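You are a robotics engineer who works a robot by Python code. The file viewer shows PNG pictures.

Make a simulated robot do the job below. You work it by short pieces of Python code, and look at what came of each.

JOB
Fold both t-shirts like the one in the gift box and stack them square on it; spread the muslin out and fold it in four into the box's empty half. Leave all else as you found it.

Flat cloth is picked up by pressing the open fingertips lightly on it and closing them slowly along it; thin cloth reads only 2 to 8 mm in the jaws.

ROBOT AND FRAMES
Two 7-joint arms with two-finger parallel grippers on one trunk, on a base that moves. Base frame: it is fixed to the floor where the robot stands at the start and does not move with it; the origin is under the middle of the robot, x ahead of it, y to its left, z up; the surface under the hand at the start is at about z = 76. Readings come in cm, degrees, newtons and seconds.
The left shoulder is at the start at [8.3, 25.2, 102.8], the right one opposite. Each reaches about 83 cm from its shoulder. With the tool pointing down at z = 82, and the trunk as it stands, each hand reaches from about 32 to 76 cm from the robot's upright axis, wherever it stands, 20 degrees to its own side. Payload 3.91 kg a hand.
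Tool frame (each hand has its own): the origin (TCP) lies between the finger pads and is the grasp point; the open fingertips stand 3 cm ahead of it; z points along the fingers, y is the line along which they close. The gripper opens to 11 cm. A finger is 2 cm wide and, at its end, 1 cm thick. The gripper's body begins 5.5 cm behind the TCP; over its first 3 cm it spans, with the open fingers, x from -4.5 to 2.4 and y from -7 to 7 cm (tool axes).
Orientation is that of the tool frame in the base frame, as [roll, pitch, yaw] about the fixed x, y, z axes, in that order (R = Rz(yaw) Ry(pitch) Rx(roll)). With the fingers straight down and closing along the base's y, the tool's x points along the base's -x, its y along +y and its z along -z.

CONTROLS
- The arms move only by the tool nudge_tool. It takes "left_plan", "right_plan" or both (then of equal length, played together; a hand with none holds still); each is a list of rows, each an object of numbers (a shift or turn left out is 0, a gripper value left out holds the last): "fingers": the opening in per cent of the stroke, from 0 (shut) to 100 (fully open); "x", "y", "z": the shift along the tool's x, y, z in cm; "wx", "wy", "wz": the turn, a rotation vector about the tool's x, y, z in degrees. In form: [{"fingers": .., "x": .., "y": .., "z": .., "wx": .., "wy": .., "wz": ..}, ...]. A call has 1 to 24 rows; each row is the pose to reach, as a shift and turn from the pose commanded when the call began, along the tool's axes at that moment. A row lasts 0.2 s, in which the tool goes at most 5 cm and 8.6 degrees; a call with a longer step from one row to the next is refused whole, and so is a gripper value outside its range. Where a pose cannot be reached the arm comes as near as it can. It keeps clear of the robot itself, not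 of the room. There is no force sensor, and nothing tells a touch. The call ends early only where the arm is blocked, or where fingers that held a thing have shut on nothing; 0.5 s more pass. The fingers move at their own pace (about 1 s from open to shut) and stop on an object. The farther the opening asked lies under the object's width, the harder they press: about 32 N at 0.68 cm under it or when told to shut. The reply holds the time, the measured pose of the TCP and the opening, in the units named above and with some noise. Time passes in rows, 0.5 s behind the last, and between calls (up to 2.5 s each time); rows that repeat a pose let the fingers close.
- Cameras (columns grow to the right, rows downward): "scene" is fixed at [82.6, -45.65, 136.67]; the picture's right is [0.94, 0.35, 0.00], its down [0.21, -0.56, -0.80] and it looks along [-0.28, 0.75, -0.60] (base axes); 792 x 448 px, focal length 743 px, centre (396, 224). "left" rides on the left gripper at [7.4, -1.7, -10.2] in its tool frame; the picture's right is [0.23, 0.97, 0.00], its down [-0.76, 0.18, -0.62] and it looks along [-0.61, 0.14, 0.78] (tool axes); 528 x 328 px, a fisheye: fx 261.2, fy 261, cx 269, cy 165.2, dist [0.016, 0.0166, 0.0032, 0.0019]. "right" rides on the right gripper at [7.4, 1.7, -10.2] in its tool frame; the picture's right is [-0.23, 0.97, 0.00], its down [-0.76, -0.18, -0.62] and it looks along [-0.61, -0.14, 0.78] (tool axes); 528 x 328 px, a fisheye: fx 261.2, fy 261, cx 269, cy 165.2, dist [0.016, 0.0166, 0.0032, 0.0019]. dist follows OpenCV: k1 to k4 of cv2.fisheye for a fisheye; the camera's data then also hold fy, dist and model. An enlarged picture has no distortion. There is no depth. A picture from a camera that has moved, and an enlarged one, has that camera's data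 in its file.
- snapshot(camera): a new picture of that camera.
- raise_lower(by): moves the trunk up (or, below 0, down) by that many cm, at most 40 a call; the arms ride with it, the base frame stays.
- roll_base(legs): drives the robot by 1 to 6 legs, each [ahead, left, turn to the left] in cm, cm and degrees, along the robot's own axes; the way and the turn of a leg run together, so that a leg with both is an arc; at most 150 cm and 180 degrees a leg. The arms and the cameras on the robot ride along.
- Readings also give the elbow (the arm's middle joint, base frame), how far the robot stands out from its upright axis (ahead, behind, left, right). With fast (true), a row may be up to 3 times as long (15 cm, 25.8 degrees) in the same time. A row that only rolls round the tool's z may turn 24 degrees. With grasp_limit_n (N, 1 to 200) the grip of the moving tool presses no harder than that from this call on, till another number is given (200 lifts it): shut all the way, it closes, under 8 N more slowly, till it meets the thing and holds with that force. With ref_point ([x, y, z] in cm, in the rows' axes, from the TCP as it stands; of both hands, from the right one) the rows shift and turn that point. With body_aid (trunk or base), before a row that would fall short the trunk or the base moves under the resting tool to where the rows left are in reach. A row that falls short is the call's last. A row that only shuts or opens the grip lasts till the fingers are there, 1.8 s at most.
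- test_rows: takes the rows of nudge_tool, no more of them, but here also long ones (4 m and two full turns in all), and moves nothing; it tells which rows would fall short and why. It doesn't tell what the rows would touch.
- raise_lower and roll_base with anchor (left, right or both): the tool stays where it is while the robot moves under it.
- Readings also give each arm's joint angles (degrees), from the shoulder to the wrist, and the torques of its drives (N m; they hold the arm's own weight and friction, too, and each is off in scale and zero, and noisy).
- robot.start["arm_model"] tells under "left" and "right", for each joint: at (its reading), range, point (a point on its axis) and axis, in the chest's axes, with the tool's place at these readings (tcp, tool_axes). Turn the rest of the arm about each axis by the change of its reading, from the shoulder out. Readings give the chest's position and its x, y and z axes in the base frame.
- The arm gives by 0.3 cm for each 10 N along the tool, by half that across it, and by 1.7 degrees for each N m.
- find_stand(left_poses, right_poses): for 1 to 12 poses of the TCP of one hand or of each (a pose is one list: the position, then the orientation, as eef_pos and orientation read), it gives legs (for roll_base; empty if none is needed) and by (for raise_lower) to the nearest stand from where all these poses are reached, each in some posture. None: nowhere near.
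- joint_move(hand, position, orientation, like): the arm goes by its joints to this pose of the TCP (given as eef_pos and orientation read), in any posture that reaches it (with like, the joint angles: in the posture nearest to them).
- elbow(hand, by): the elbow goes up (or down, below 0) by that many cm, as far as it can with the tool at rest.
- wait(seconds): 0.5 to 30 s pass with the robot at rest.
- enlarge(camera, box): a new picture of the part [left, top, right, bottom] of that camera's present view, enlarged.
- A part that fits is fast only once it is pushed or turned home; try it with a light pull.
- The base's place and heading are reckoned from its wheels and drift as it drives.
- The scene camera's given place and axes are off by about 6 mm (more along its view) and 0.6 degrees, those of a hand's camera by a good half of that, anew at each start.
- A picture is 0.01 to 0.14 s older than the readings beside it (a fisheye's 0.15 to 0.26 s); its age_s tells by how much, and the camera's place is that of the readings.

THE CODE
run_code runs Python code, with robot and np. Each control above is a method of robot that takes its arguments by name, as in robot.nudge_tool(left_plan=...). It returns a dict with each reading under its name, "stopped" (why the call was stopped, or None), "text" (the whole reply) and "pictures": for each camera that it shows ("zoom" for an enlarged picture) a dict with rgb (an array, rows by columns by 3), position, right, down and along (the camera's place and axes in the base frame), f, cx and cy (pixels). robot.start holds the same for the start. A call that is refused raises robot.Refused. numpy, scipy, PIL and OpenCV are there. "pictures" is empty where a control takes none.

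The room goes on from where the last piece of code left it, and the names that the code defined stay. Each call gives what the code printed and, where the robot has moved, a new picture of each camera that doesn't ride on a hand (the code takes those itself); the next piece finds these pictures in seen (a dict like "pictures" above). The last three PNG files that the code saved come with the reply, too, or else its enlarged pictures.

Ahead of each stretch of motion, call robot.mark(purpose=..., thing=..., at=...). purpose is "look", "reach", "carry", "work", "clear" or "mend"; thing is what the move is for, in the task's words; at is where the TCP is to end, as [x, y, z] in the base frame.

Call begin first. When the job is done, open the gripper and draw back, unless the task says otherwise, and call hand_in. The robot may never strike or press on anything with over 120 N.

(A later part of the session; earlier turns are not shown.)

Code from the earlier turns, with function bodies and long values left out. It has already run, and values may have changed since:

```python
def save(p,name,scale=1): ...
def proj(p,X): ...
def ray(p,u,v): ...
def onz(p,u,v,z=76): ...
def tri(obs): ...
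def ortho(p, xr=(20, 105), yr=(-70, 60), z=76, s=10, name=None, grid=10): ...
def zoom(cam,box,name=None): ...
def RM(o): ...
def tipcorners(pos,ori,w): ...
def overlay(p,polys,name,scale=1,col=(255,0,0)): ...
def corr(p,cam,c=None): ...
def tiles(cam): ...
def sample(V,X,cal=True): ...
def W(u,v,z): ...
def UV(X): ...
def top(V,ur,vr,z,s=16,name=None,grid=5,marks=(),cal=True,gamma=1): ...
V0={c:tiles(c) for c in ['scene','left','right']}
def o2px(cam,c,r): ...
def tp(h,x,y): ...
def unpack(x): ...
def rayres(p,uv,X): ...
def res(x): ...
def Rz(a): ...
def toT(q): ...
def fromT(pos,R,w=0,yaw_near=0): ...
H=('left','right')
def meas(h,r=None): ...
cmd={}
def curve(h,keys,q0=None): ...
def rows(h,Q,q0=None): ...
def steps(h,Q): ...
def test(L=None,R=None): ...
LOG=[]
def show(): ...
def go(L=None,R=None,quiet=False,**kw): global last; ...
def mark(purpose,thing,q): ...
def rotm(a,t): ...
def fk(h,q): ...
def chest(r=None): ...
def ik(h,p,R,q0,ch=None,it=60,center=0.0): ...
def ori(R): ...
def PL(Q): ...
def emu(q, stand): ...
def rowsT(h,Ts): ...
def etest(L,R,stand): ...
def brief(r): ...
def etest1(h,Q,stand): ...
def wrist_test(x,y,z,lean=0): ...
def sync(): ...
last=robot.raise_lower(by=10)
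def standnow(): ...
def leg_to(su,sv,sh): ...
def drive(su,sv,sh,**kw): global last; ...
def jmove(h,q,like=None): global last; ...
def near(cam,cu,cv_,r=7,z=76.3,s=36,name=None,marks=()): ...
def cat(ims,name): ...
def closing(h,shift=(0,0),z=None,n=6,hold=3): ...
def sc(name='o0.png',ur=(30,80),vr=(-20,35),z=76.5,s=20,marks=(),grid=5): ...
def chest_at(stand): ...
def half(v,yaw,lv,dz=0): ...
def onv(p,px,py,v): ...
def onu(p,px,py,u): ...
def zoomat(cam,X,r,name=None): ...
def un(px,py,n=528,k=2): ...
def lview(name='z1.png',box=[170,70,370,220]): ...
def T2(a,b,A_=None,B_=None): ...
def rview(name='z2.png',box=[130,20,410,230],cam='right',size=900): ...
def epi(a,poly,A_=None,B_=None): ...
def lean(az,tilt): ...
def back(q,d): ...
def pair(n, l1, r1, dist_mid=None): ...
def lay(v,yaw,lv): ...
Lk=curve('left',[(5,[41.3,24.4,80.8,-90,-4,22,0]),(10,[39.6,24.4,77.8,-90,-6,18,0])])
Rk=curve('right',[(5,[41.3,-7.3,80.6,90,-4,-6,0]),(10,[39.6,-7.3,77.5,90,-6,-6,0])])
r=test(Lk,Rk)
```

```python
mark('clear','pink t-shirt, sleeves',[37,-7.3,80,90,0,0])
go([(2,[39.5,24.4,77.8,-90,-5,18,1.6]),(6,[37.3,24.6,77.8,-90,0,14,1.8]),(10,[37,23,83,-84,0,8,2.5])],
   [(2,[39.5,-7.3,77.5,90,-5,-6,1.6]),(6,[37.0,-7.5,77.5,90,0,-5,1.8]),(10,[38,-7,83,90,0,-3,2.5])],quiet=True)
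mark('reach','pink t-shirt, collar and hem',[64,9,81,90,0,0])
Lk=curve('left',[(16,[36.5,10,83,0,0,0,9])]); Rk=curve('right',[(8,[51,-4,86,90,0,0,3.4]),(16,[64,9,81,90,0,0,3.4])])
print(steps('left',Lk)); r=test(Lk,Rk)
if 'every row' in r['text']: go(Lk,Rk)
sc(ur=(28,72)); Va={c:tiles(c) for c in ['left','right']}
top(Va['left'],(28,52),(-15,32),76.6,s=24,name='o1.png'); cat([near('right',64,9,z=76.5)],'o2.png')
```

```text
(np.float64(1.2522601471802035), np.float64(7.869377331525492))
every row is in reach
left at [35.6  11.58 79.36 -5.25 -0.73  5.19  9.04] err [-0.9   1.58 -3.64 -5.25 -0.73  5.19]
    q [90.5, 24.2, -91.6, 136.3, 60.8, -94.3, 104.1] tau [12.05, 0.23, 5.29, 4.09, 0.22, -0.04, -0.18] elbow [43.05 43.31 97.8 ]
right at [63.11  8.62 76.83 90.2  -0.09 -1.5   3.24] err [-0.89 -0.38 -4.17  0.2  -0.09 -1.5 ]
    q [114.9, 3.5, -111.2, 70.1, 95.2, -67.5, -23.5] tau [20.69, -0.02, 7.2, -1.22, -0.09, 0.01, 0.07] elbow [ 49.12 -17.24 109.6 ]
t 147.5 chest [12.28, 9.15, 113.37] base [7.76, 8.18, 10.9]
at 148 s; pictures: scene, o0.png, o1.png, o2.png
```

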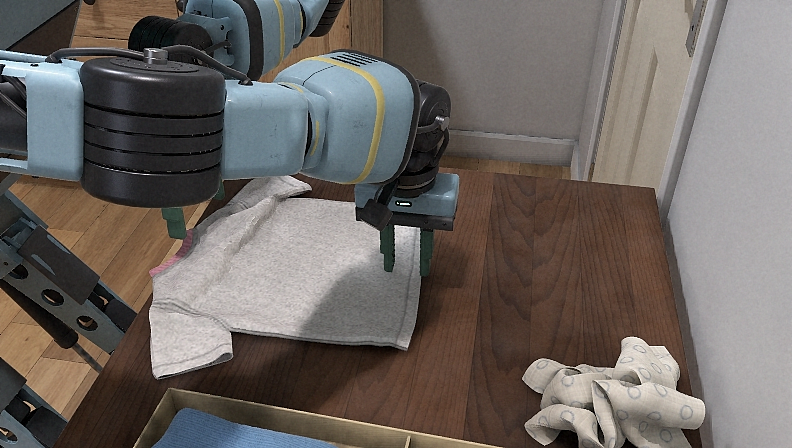

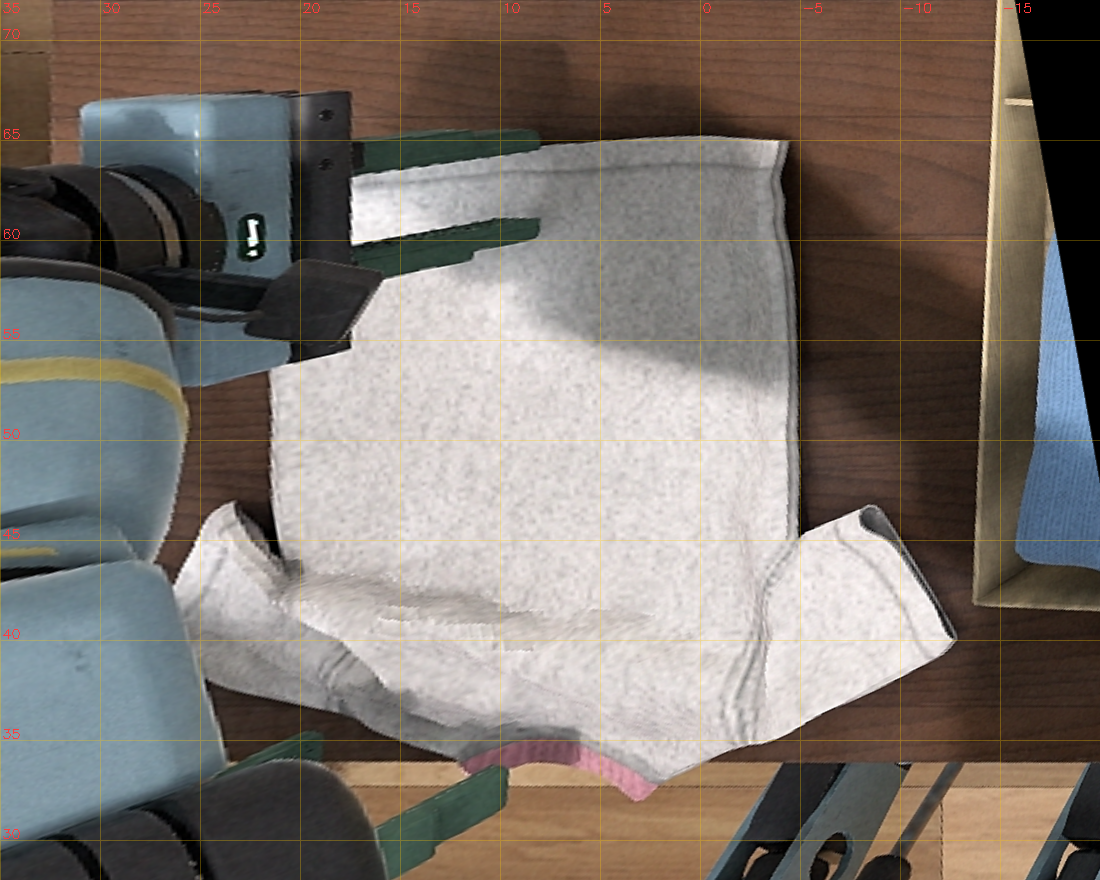

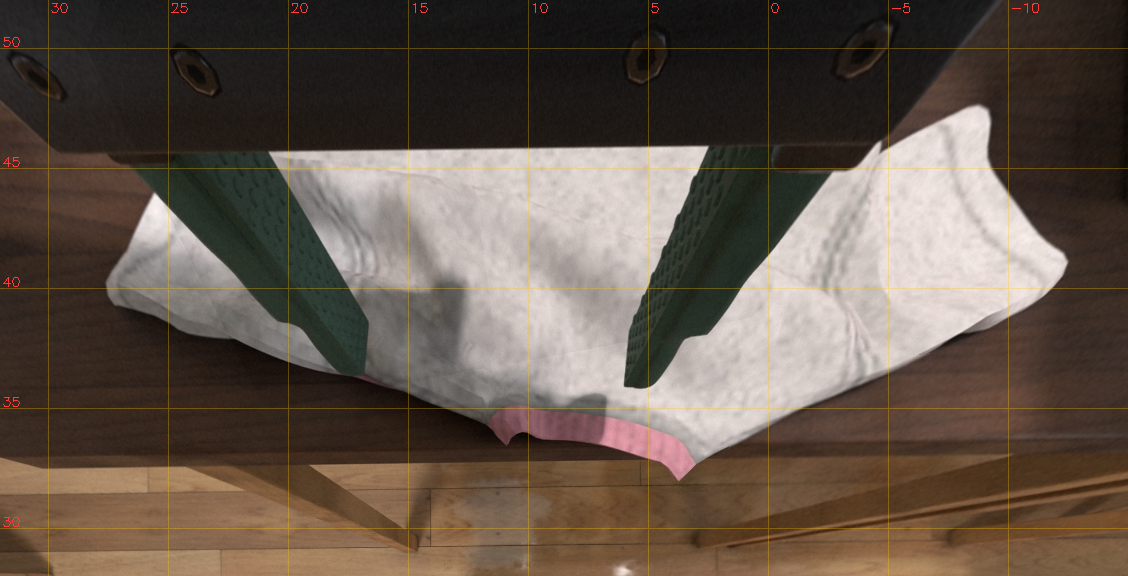

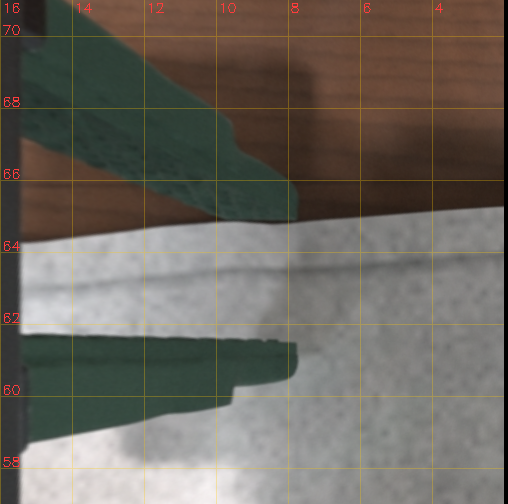

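```python
for r in LOG[-2:]:
    print(r['stopped']); print(r['text']); print([k for k in r.keys()]); print(meas('left',r),meas('right',r))
```

```text
None
time_s: 143.8
left_eef_pos: [32.18, 31.38, 81.2]
left_orientation: [-179.7, 12.9, 100.8]
left_grip_width: 1.94
left_joint angles: [101.9, 58.9, -105.1, 143.9, 62.3, -67.6, -1.9]
left_joint torques: [11.23, 2.27, 4.56, 3.46, 0.33, -0.18, -0.12]
left_elbow: [22.4, 64.31, 106.18]
left hand out of reach, approached as far as the arm can: row 7 (row 7: joint 4 at its end (1 is at the shoulder); short by 0.4 cm and 1.0 degrees)
right_eef_pos: [37.87, -0.88, 81.39]
right_orientation: [-179.9, 4.6, -79.5]
right_grip_width: 1.86
right_joint angles: [120.3, 39.0, -122.9, 142.9, 63.5, -65.8, 19.0]
right_joint torques: [12.56, -0.41, 6.07, 0.99, -0.07, -0.04, 0.08]
right_elbow: [49.39, -28.62, 111.91]
left joints allow a turn about the tool's z of: [190.0, -180.0]
right joints allow a turn about the tool's z of: [180.0, -210.0]
trunk travel left (down, up): [-38.8, 12.6]
robot x, y, heading: [7.76, 8.18, 10.9]
stands out: [41.0, 30.0, 59.0, 52.0]
chest position: [12.28, 9.17, 113.34]
chest axes: [[0.8678, 0.1682, -0.4676], [-0.1903, 0.9817, -0.0001], [0.4591, 0.0891, 0.8839]]
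['stopped', 'text', 'time_s', 'left_eef_pos', 'left_orientation', 'left_grip_width', 'left_joint angles', 'left_joint torques', 'left_elbow', 'left hand out of reach, approached as far as the arm can', 'right_eef_pos', 'right_orientation', 'right_grip_width', 'right_joint angles', 'right_joint torques', 'right_elbow', "left joints allow a turn about the tool's z of", "right joints allow a turn about the tool's z of", 'trunk travel left (down, up)', 'robot x, y, heading', 'stands out', 'chest position', 'chest axes', 'pictures']
[ 37.26  24.45  78.28 -89.53   0.19  12.9    1.94] [37.11 -7.4  78.4  90.2  -0.08 -4.6   1.86]
None
time_s: 147.5
left_eef_pos: [32.87, 18.02, 82.35]
left_orientation: [-174.9, 1.2, -174.9]
left_grip_width: 9.04
left_joint angles: [90.5, 24.2, -91.6, 136.3, 60.8, -94.3, 104.1]
left_joint torques: [12.05, 0.23, 5.29, 4.09, 0.22, -0.04, -0.18]
left_elbow: [34.61, 50.31, 97.8]
right_eef_pos: [60.56, 19.69, 79.83]
right_orientation: [-179.9, 1.5, -79.5]
right_grip_width: 3.24
right_joint angles: [114.9, 3.5, -111.2, 70.1, 95.2, -67.5, -23.5]
right_joint torques: [20.69, -0.02, 7.2, -1.22, -0.09, 0.01, 0.07]
right_elbow: [51.41, -8.18, 109.6]
left joints allow a turn about the tool's z of: [310.0, -80.0]
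right joints allow a turn about the tool's z of: [210.0, -140.0]
trunk travel left (down, up): [-38.8, 12.6]
robot x, y, heading: [7.76, 8.18, 10.9]
stands out: [60.0, 30.0, 42.0, 32.0]
chest position: [12.28, 9.15, 113.37]
chest axes: [[0.8679, 0.1683, -0.4673], [-0.1903, 0.9817, 0.0], [0.4587, 0.0889, 0.8841]]
['stopped', 'text', 'time_s', 'left_eef_pos', 'left_orientation', 'left_grip_width', 'left_joint angles', 'left_joint torques', 'left_elbow', 'right_eef_pos', 'right_orientation', 'right_grip_width', 'right_joint angles', 'right_joint torques', 'right_elbow', "left joints allow a turn about the tool's z of", "right joints allow a turn about the tool's z of", 'trunk travel left (down, up)', 'robot x, y, heading', 'stands out', 'chest position', 'chest axes', 'pictures']
[35.6  11.58 79.36 -5.25 -0.73  5.19  9.04] [63.11  8.62 76.83 90.2  -0.09 -1.5   3.24]
at 148 s; pictures: none, as the robot has not moved
```

```python
sync()
def go(L=None,R=None,quiet=False,check=True,**kw):
    global last
    P={h:(curve(h,k) if isinstance(k,list) else k) for h,k in zip(H,(L,R)) if k is not None}
    n=max(len(v) for v in P.values())
    for h in P:
        P[h]=np.vstack([P[h]]+[P[h][-1:]]*(n-len(P[h])))
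        s=steps(h,P[h])
        if s[0]>4.95 or s[1]>8.55:
            assert s[0]<=15 and s[1]<=25 and kw.get('fast'),(h,s)
    for i in range(0,n,24):
        plans={h+'_plan':rows(h,P[h][i:i+24]) for h in P}
        if check:
            t=robot.test_rows(**plans)
            if 'every row' not in t['text']: print(t['text']); raise RuntimeError('not in reach; nothing moved in this call')
        r=robot.nudge_tool(**plans,**kw); last=r; LOG.append(r)
        for h in P: cmd[h]=P[h][i:i+24][-1].copy()
        odd=[k for k in r if 'reach' in k]
        if r['stopped'] or odd or any(np.linalg.norm((meas(h)-cmd[h])[:3])>1.2 for h in P):
            print('STOPPED',r['stopped'],[r[k] for k in odd]); show(); sync(); raise RuntimeError('stopped')
    if not quiet: show()
    return r
mark('work','pink t-shirt, smooth the pleat',[63.5,11.5,75.8,90,0,0])
go([(4,[36.0,8.4,78.2,0,0,0,7]),(8,[36.0,8.2,76.05,0,0,0,7])],[(4,[63.6,11.3,77.2,90,0,0,3.3]),(8,[63.6,11.5,75.78,90,0,0,3.3])])
```

```text
left at [36.03  8.28 76.25 -0.4   0.1   0.1   7.05] err [ 0.03  0.08  0.2  -0.4   0.1   0.1 ]
    q [88.0, 15.1, -94.0, 125.6, 59.7, -97.1, 108.5] tau [11.23, -1.23, 4.31, 3.58, 0.2, -0.1, -0.09] elbow [43.51 38.12 95.91]
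right at [63.62 11.48 75.78 89.9   0.2   0.1   3.24] err [ 0.02 -0.02  0.   -0.1   0.2   0.1 ]
    q [112.2, -3.3, -110.5, 60.3, 95.3, -69.9, -25.5] tau [19.14, -0.26, 5.71, -1.53, 0.0, -0.12, 0.0] elbow [ 48.53 -13.2  108.22]
t 149.5 chest [12.24, 9.15, 113.39] base [7.76, 8.18, 10.9]
at 149 s; pictures: scene
```

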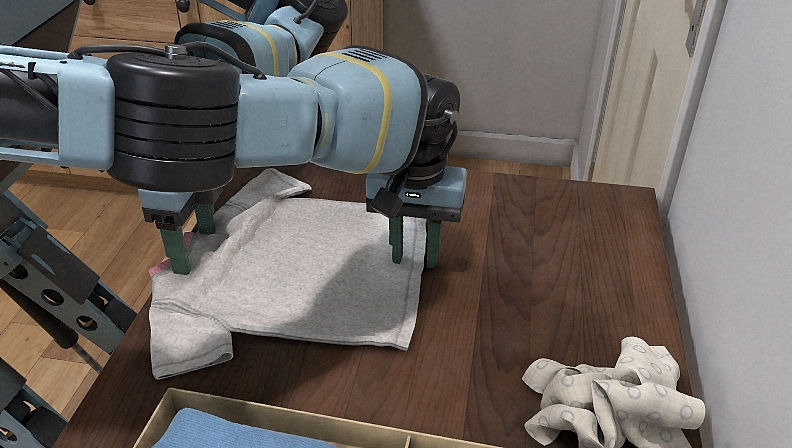

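```python
def touch(hs,want=0.18,step=0.25,maxn=4):
    for k in range(maxn):
        P={}
        for h in hs:
            e=meas(h)[2]-cmd[h][2]
            if e<0.09: q=cmd[h].copy(); q[2]-=step; P[h]=np.array([q])
        if not P: break
        go(P.get('left'),P.get('right'),quiet=True)
    print({h:(round(meas(h)[2],2),round(meas(h)[2]-cmd[h][2],2)) for h in hs})
touch(['right'])
go(None,closing('right',(0,0)))
cat([near('right',64,11,z=76.5)],'o2.png')
```

```text
{'right': (np.float64(75.76), np.float64(0.23))}
left at [36.02  8.28 76.25 -0.4   0.    0.1   7.05] err [ 0.02  0.08  0.2  -0.4   0.    0.1 ]
    q [88.0, 15.1, -94.0, 125.7, 59.7, -97.1, 108.5] tau [11.64, -1.69, 4.64, 3.58, 0.3, -0.09, -0.08] elbow [43.51 38.12 95.91]
right at [63.57 11.57 75.78 89.6  -0.1   0.    0.46] err [-0.03  0.07  0.25 -0.4  -0.1   0.  ]
    q [112.2, -3.3, -110.4, 60.6, 94.9, -69.8, -24.9] tau [17.75, -0.37, 5.29, -1.85, -0.24, 0.22, 0.11] elbow [ 48.51 -13.29 108.11]
t 157.6 chest [12.23, 9.15, 113.38] base [7.76, 8.18, 10.9]
at 158 s; pictures: scene, o2.png
```

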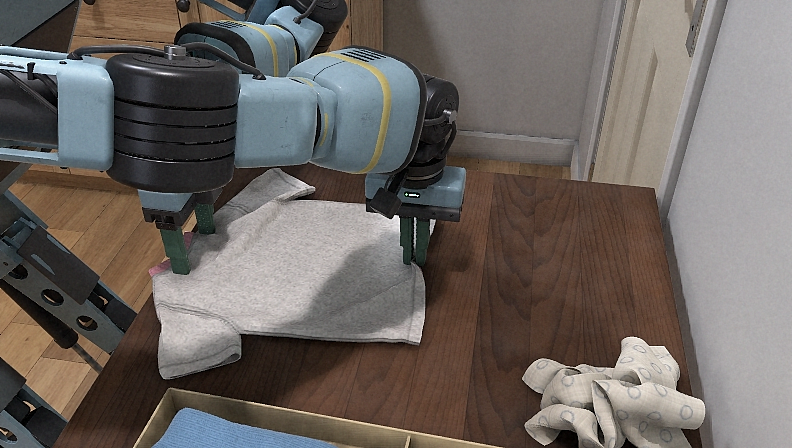

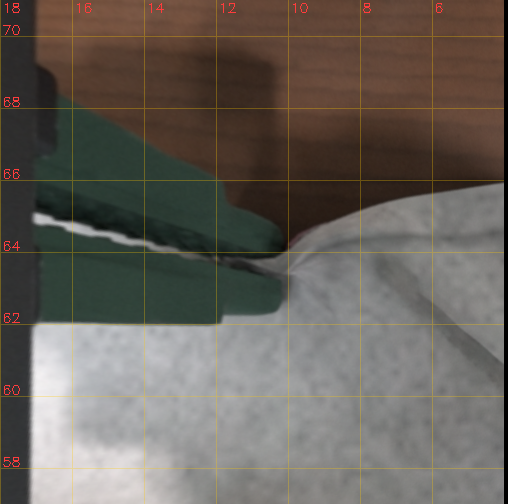

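```python
go(None,[(2,[63.9,11.5,76.2,90,0,0,0]),(7,[66.1,11.5,76.3,90,0,0,0])])
sc(ur=(28,72))
za_=zoom('scene',[140,370,420,448]); 
a=sample(V0['scene'],W(*np.meshgrid(np.arange(70,38,-.05),np.arange(-12,-24,-.05),indexing='ij'),80.2))
b=sample({'cam':'scene','base':robot.snapshot(camera='scene')['pictures']['scene'],'tiles':[za_]},W(*np.meshgrid(np.arange(70,38,-.05),np.arange(-12,-24,-.05),indexing='ij'),80.2))
cat([a,b,((a.astype(int)+b)/2).astype(np.uint8)],'o1.png')
```

```text
left at [36.05  8.28 76.25 -0.4   0.    0.1   7.05] err [ 0.05  0.08  0.2  -0.4   0.    0.1 ]
    q [88.0, 15.1, -94.0, 125.7, 59.7, -97.1, 108.5] tau [11.93, -1.25, 4.66, 3.42, 0.28, -0.17, -0.16] elbow [43.51 38.12 95.91]
right at [65.99 11.52 76.28 89.7   0.1  -0.    0.24] err [-0.11  0.02 -0.02 -0.3   0.1  -0.  ]
    q [111.1, -5.7, -108.6, 51.9, 96.0, -71.8, -31.2] tau [21.09, -0.67, 5.86, -1.8, -0.41, 0.17, 0.13] elbow [ 48.28 -11.8  107.6 ]
t 159.2 chest [12.27, 9.16, 113.37] base [7.76, 8.18, 10.9]
at 159 s; pictures: scene, o0.png, o1.png
```

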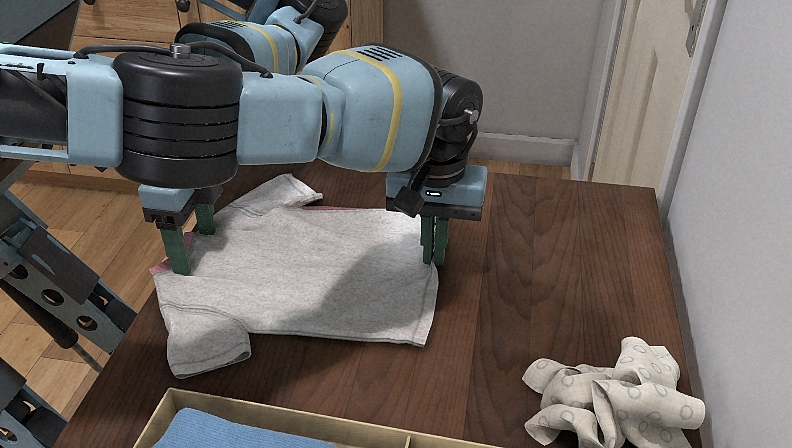

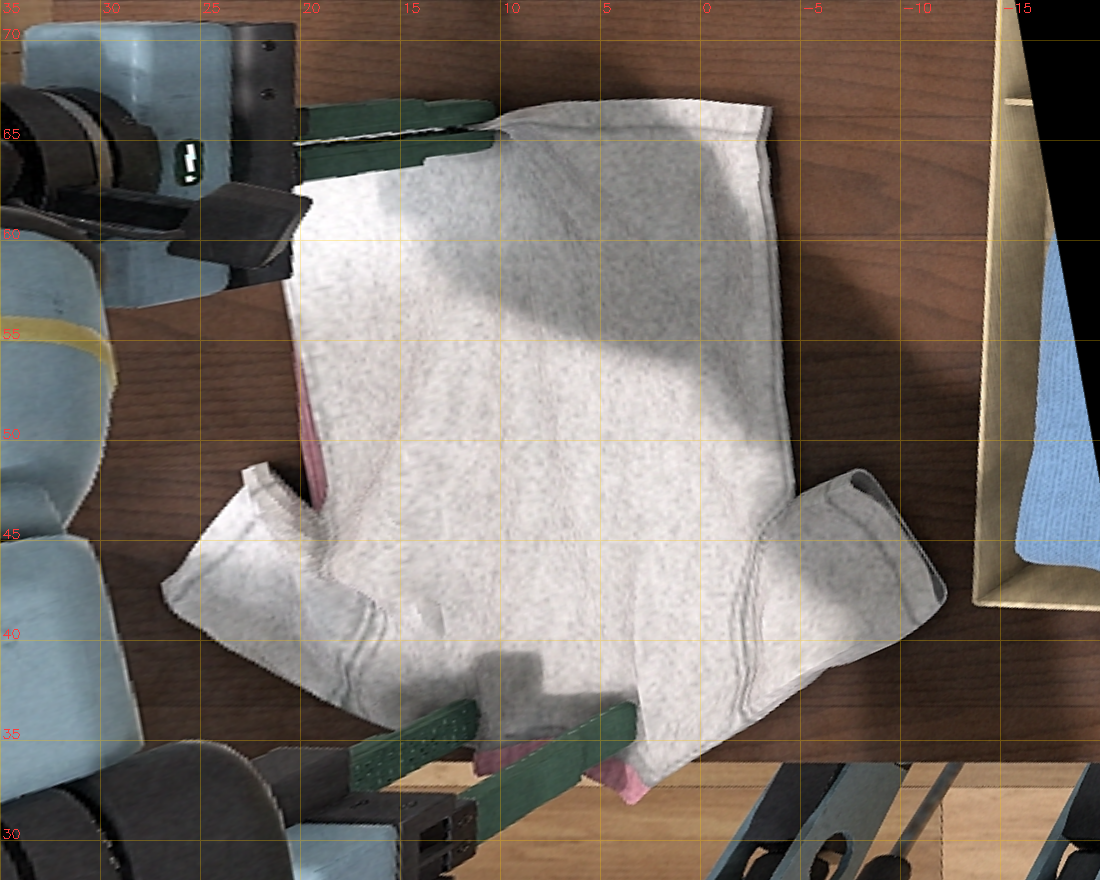

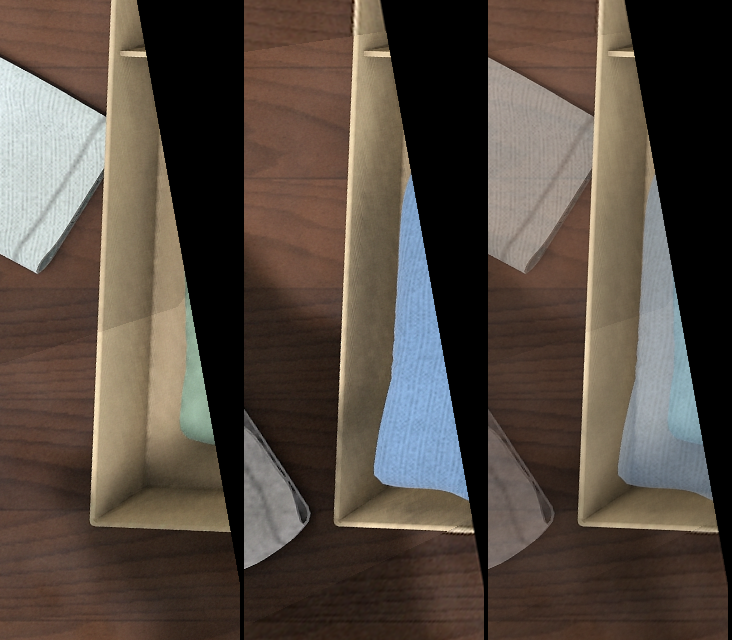

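```python
mark('reach','pink t-shirt, left side',[64,19.5,80,0,0,0])
Lk=curve('left',[(3,[36.2,8.4,79,0,0,0,7]),(8,[38,13,82,0,0,0,6]),(22,[42,24.5,82,0,0,0,4])])
Rk=curve('right',[(2,[66.1,11.5,76.4,90,0,0,1.6]),(5,[68,11.5,76.6,90,0,0,1.8]),(8,[67.5,12,80.5,82,0,0,2.5]),(22,[63.5,17,82,0,-5,-8,3.4])])
print(steps('right',Rk)); r=test(Lk,Rk)
if 'every row' in r['text']: go(Lk,Rk)
sc(ur=(28,72)); Va={c:tiles(c) for c in ['left','right']}
cat([top(Va['left'],(30,55),(5,32),76.6,s=24),top(Va['right'],(50,75),(5,32),76.6,s=24)],'o1.png')
```

```text
(np.float64(1.8168498034608704), np.float64(8.079110011316232))
every row is in reach
left at [42.02 24.5  82.03  0.    0.   -0.3   4.13] err [ 0.02 -0.    0.03  0.    0.   -0.3 ]
    q [97.0, 47.9, -86.3, 137.0, 71.8, -92.3, 87.7] tau [13.13, 1.63, 6.03, 2.53, 0.28, -0.36, -0.1] elbow [ 37.96  54.99 103.9 ]
right at [63.62 16.98 81.96 -0.14 -5.14 -7.97  3.21] err [ 0.12 -0.02 -0.04 -0.14 -0.14  0.03]
    q [120.4, -4.6, -111.1, 66.7, 98.8, -62.4, 70.7] tau [19.79, 0.4, 7.58, -2.31, -0.11, 0.15, 0.05] elbow [ 48.65 -12.5  112.79]
t 164.1 chest [12.29, 9.16, 113.36] base [7.76, 8.18, 10.9]
at 164 s; pictures: scene, o0.png, o1.png
```

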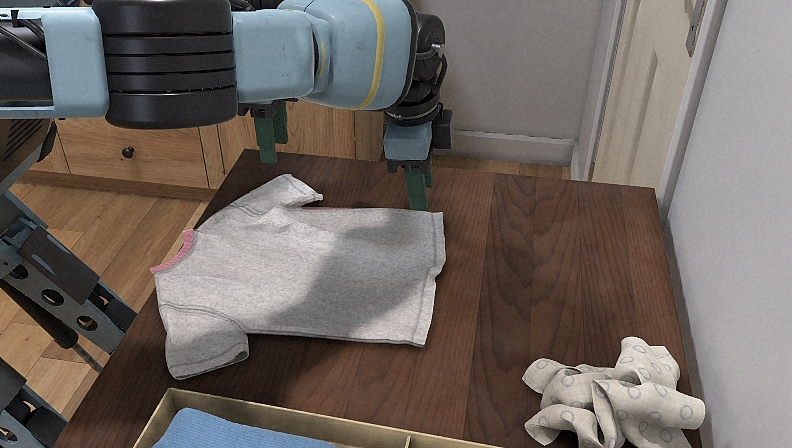

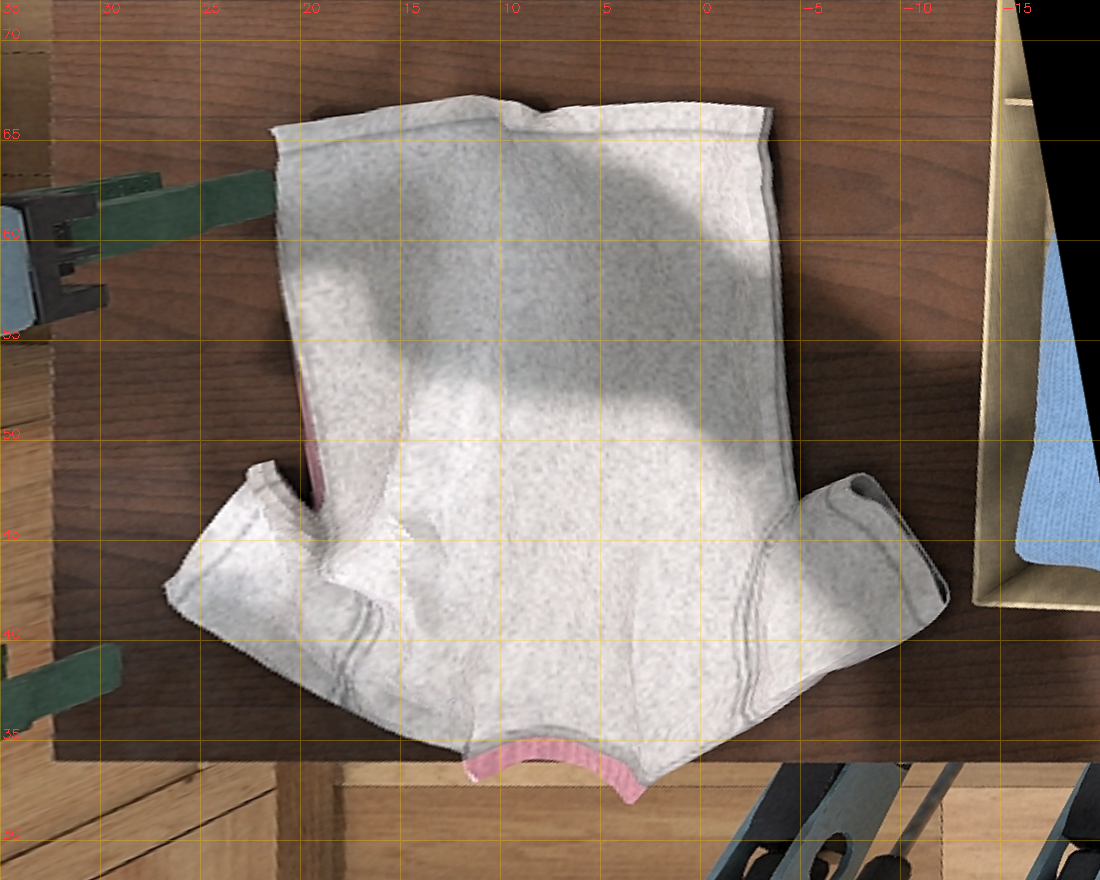

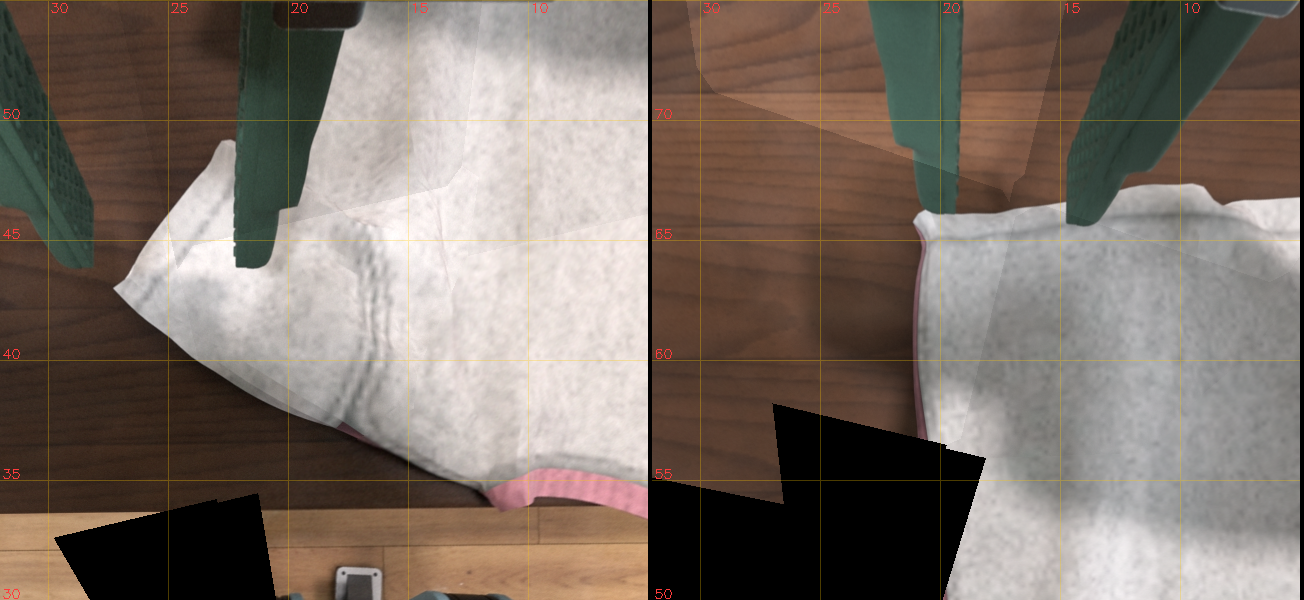

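```python
SlL=[[42.5,25.6,76,0,0,0,4],[42,27,76.5,0,0,0,0],[42,16,85.5,0,0,-17,0],[42,5.5,78,0,0,-35,0],[42,1.5,78,0,0,-20,0]]
HeL=[[63.5,19.9,76,0,0,0,3.4],[63.5,19,76.5,0,0,0,0],[63.5,15.5,80,0,0,-22,0],[63.5,12.3,77.6,0,0,-45,0],[63.5,8,78,0,0,-30,0]]
test(np.array(SlL),np.array(HeL))
SlR=[[42.5,-10.8,76,0,0,0,4],[42,-9.5,76.5,0,0,0,0],[42,1,85.5,0,0,17,0],[42,11.3,78,0,0,30,0],[42,14.5,78,0,0,18,0]]
HeR=[[64,-2.4,76,0,0,0,3.4],[64,-1.2,76.5,0,0,0,0],[64,1.5,80,0,0,22,0],[64,5,77.6,0,0,45,0],[64,9,78,0,0,30,0]]
test(np.array([[45,15,84,0,0,0,3],[64,10,84,0,0,0,3]]+HeR),np.array([[63,0,84,0,0,-10,3],[45,-8,84,0,0,0,3]]+SlR));
```

```text
right hand would fall short: row 1 (row 1: the arm would meet the robot's body; short by 1.6 cm and 2.0 degrees; another posture of the arm reaches the last pose; with body_aid the robot looks for a place from which the rows are in reach)
every row is in reach
at 164 s; pictures: scene
```

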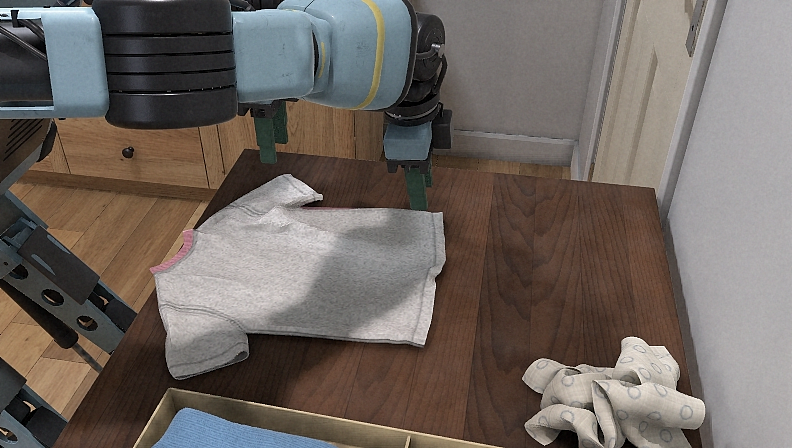

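```python
HeL[0][4]=HeL[1][4]=-12; HeL[2][4]=-8
test(np.array(SlL),np.array(HeL))
mark('work','pink t-shirt, smooth the left armpit',[42,28,76.5,0,0,0])
go([(9,[43,25.5,79,0,0,0,4]),(14,[43,25.6,76.0,0,0,0,4])],[(9,[46.5,5,80,0,0,0,7]),(14,[45.5,4,75.7,0,0,0,7])])
touch(['left','right'])
go(closing('left',(0,0)),None)
go([(2,[42.8,26,76.5,0,0,0,0]),(6,[41.6,27.6,76.6,0,0,0,0])],None)
sc(ur=(28,72)); cat([near('left',42,20,11,z=76.5,s=28)],'o1.png')
```

```text
every row is in reach
left at [43.03 25.6  76.22  0.   -0.2  -0.1   4.13] err [ 0.03 -0.    0.22  0.   -0.2  -0.1 ]
    q [90.7, 49.2, -90.2, 131.3, 62.8, -86.4, 82.3] tau [10.3, 2.79, 4.51, 3.14, 0.1, -0.47, -0.18] elbow [ 36.31  55.5  101.6 ]
right at [45.58  4.09 75.91 -0.3  -0.2   0.    6.91] err [ 0.08  0.09  0.21 -0.3  -0.2   0.  ]
    q [124.0, 10.7, -123.3, 113.7, 82.0, -58.2, 104.5] tau [14.6, 0.27, 5.83, -0.9, 0.0, 0.07, 0.02] elbow [ 49.  -21.7 114.4]
t 167.2 chest [12.22, 9.15, 113.42] base [7.76, 8.18, 10.9]
{'left': (np.float64(76.22), np.float64(0.22)), 'right': (np.float64(75.91), np.float64(0.21))}
left at [43.01 25.52 76.21 -0.3   0.2   0.1   0.43] err [ 0.01 -0.08  0.21 -0.3   0.2   0.1 ]
    q [90.7, 49.1, -90.0, 131.1, 63.3, -86.3, 81.9] tau [11.19, 2.86, 4.37, 2.46, 0.16, -0.55, -0.15] elbow [ 36.29  55.5  101.51]
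right at [45.57  4.09 75.91 -0.3  -0.1   0.    6.91] err [ 0.07  0.09  0.21 -0.3  -0.1   0.  ]
    q [124.0, 10.7, -123.3, 113.7, 82.0, -58.3, 104.5] tau [15.35, 0.11, 5.55, -0.05, -0.1, 0.01, 0.02] elbow [ 49.  -21.7 114.4]
t 174.7 chest [12.23, 9.14, 113.4] base [7.76, 8.18, 10.9]
left at [41.63 27.6  76.71 -0.3   0.2   0.2   0.3 ] err [ 0.03 -0.    0.11 -0.3   0.2   0.2 ]
    q [90.1, 54.0, -89.8, 134.8, 63.0, -85.7, 80.8] tau [11.05, 4.07, 5.32, 3.62, 0.14, -0.83, -0.02] elbow [ 34.34  57.4  102.32]
right at [45.57  4.11 75.91 -0.3  -0.1   0.    6.94] err [ 0.07  0.11  0.21 -0.3  -0.1   0.  ]
    q [124.0, 10.7, -123.3, 113.7, 82.1, -58.2, 104.5] tau [15.59, 0.81, 5.2, -1.1, -0.13, -0.18, 0.01] elbow [ 49.  -21.7 114.4]
t 176.4 chest [12.26, 9.15, 113.4] base [7.76, 8.18, 10.9]
at 176 s; pictures: scene, o0.png, o1.png
```

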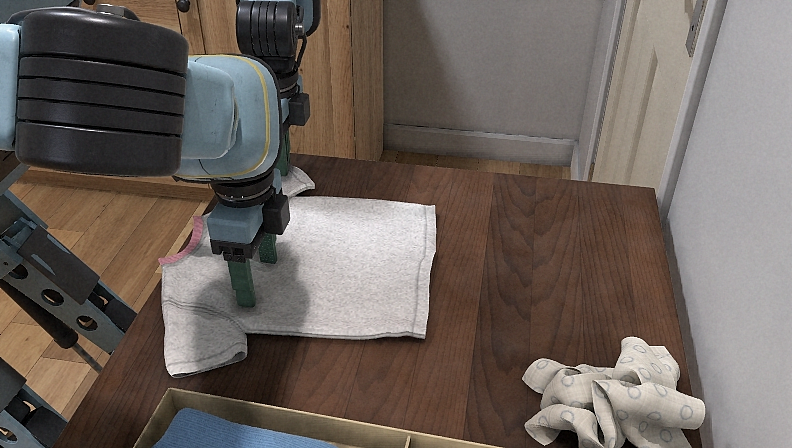

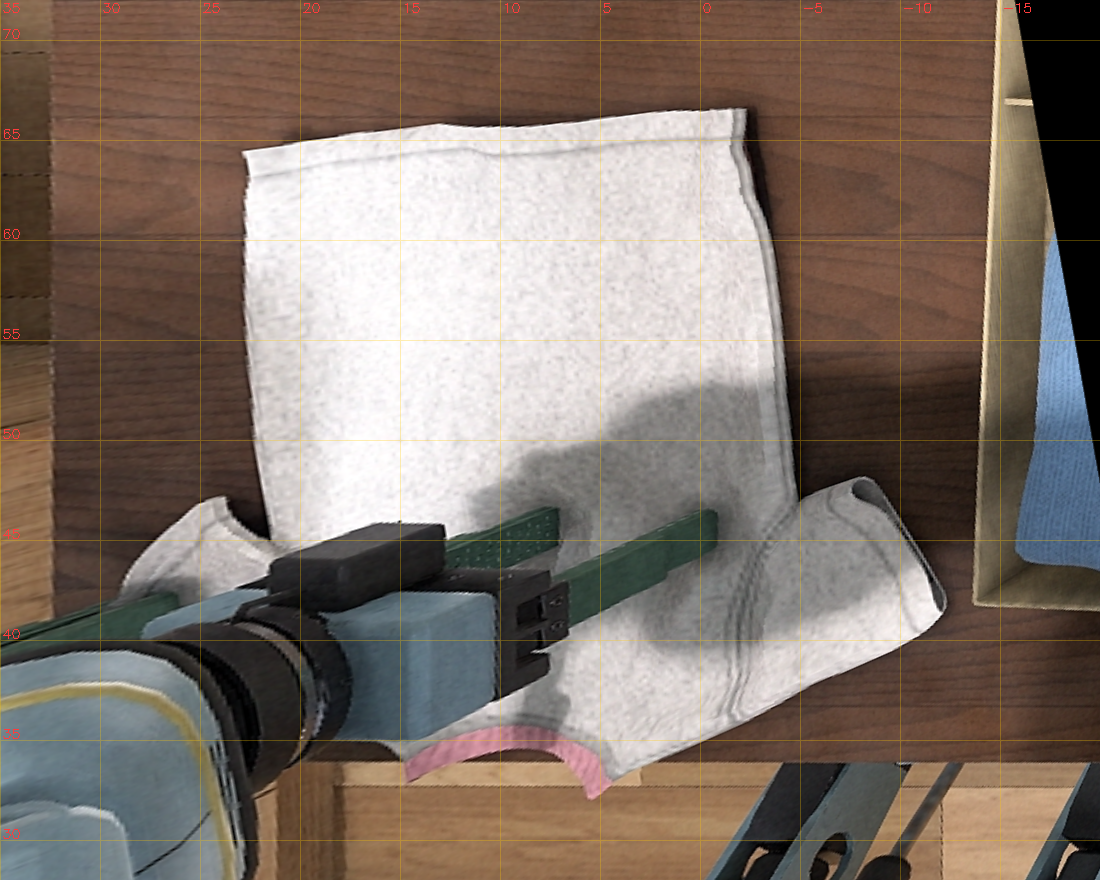

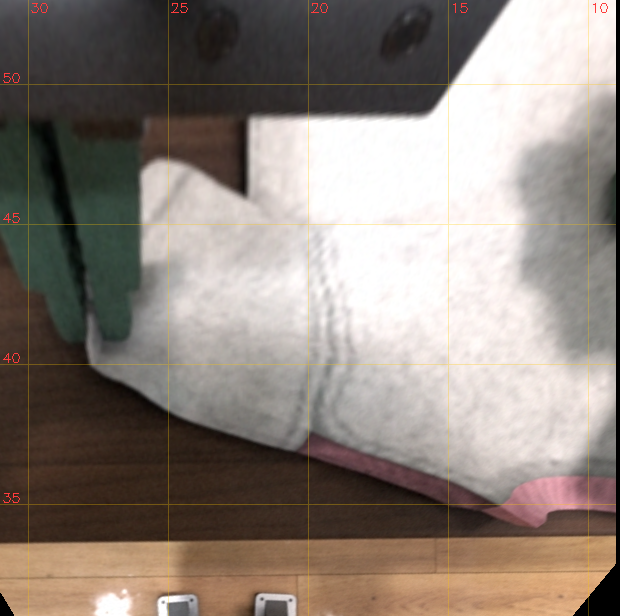

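```python
for u_,ln in ((62,-12),(62,-18),(61.5,-22),(61,-25)):
    print(u_,ln); test(None,np.array([[47,6,80,0,0,0,5],[u_,21.7,80,3,ln,0,3.4],[u_,21.7,76,3,ln,0,3.4]]))
```

```text
62 -12
every row is in reach
62 -18
every row is in reach
61.5 -22
every row is in reach
61 -25
every row is in reach
at 176 s; pictures: scene
```

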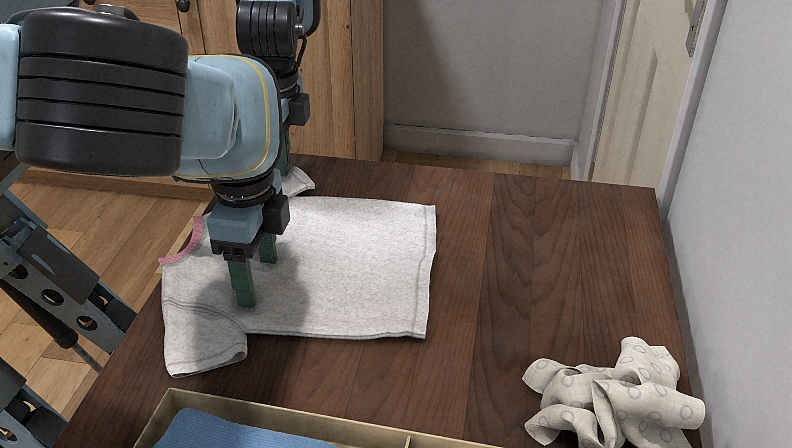

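```python
mark('reach','pink t-shirt, hem left edge',[62.2,21.7,76,3,-12,0])
go(None,[(3,[46.3,4.5,79.5,0,0,0,7]),(9,[56,15,82,2,-8,0,4]),(14,[62.2,21.5,78.5,3,-12,0,3.4])])
sc(ur=(28,72)); cat([near('right',62,20,7,z=76.6)],'o1.png')
```

```text
left at [41.63 27.63 76.68 -0.3   0.2   0.1   0.3 ] err [ 0.03  0.03  0.08 -0.3   0.2   0.1 ]
    q [90.2, 54.0, -89.8, 134.9, 63.0, -85.9, 80.8] tau [11.3, 2.76, 5.11, 3.37, 0.28, -0.25, -0.14] elbow [ 34.41  57.38 102.21]
right at [ 62.27  21.47  78.5    2.74 -11.81   0.03   3.38] err [ 0.07 -0.03  0.   -0.26  0.19  0.03]
    q [104.1, -14.6, -94.0, 56.7, 67.5, -79.1, 72.3] tau [18.79, -2.42, 6.45, 0.38, -0.29, 0.12, 0.09] elbow [ 46.13  -6.75 104.72]
t 180.3 chest [12.28, 9.15, 113.35] base [7.76, 8.18, 10.9]
at 180 s; pictures: scene, o0.png, o1.png
```

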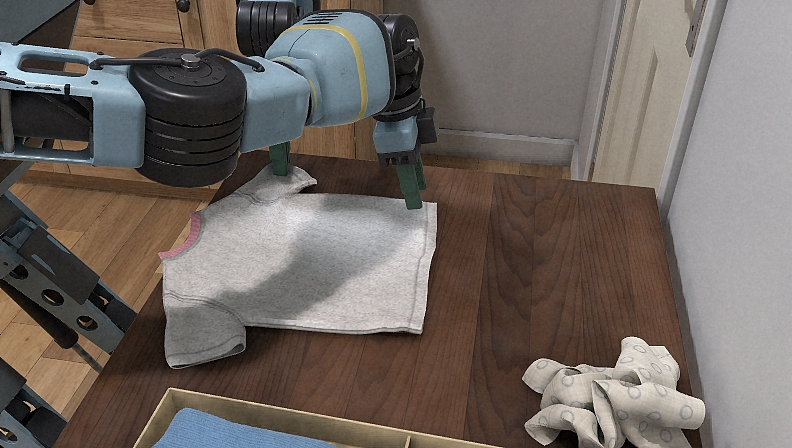

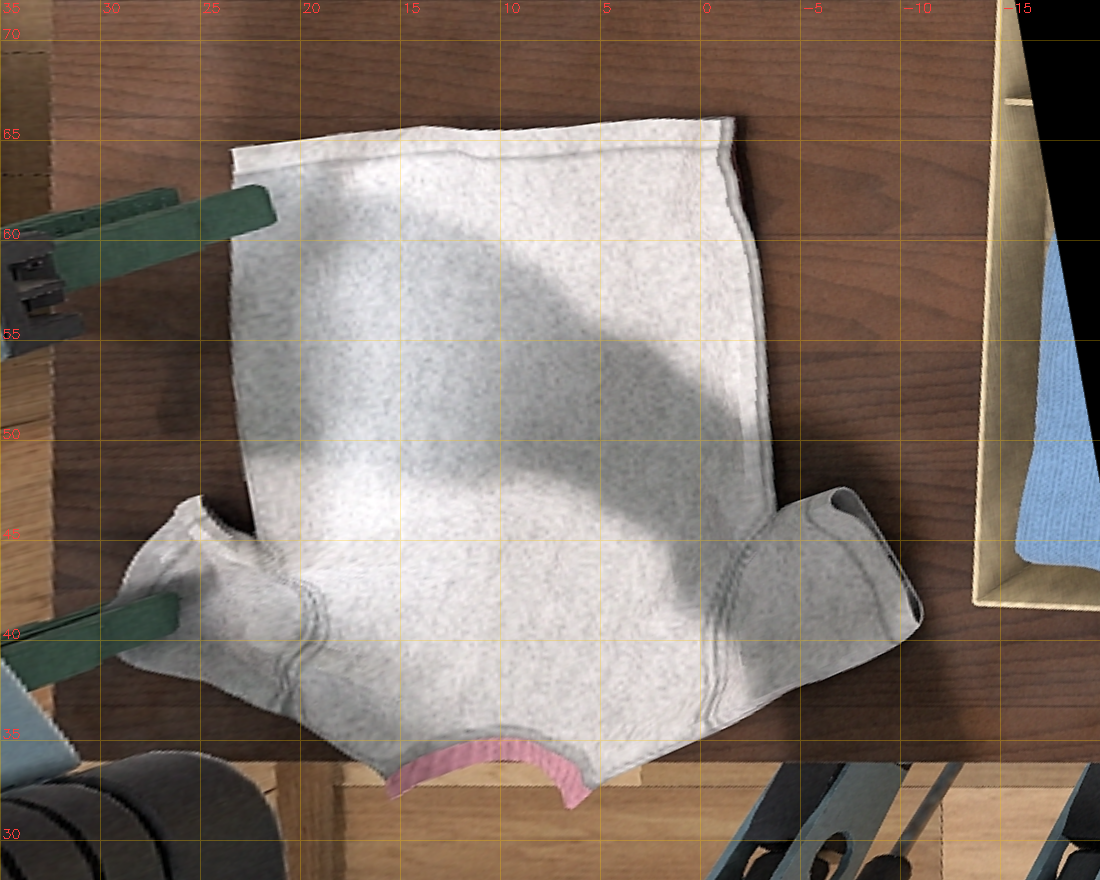

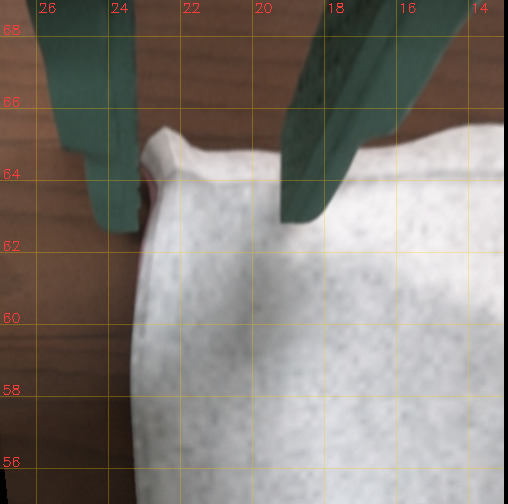

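```python
go(None,[(3,[62.2,22.2,76.9,3,-14,0,3.6]),(6,[62.2,22.2,75.8,3,-14,0,3.6])])
touch(['right'])
go(None,closing('right',(0,-1.4)))
sc(ur=(28,72)); cat([near('right',62,20,7,z=76.6),near('left',42,22,9,z=76.6,s=28)],'o1.png')
```

```text
left at [41.6  27.64 76.69 -0.3   0.2   0.1   0.3 ] err [ 0.    0.04  0.09 -0.3   0.2   0.1 ]
    q [90.2, 54.1, -89.8, 134.9, 63.0, -85.9, 80.8] tau [10.52, 2.62, 4.95, 3.68, 0.17, -0.26, -0.14] elbow [ 34.32  57.47 102.21]
right at [ 62.27  22.19  76.     2.8  -14.12   0.09   3.4 ] err [ 0.07 -0.01  0.2  -0.2  -0.12  0.09]
    q [101.5, -16.4, -96.1, 54.1, 64.0, -76.1, 73.2] tau [15.16, -3.33, 4.41, -0.23, 0.05, 0.05, 0.08] elbow [ 45.4   -5.71 103.31]
t 181.8 chest [12.24, 9.13, 113.36] base [7.76, 8.18, 10.9]
{'right': (np.float64(76.0), np.float64(0.2))}
left at [41.61 27.66 76.68 -0.3   0.2   0.1   0.3 ] err [ 0.01  0.06  0.08 -0.3   0.2   0.1 ]
    q [90.2, 54.1, -89.8, 134.9, 63.0, -85.9, 80.8] tau [11.47, 2.62, 5.41, 3.8, 0.25, -0.33, -0.16] elbow [ 34.32  57.47 102.21]
right at [ 62.2   20.91  76.01   3.05 -14.    -0.35   0.3 ] err [ 0.    0.11  0.21  0.05 -0.   -0.35]
    q [101.6, -13.1, -95.8, 58.8, 63.5, -76.4, 74.3] tau [16.33, -1.86, 5.5, -0.13, -0.02, -0.25, 0.03] elbow [ 46.    -7.54 103.21]
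t 183.7 chest [12.25, 9.16, 113.35] base [7.76, 8.18, 10.9]
at 184 s; pictures: scene, o0.png, o1.png
```

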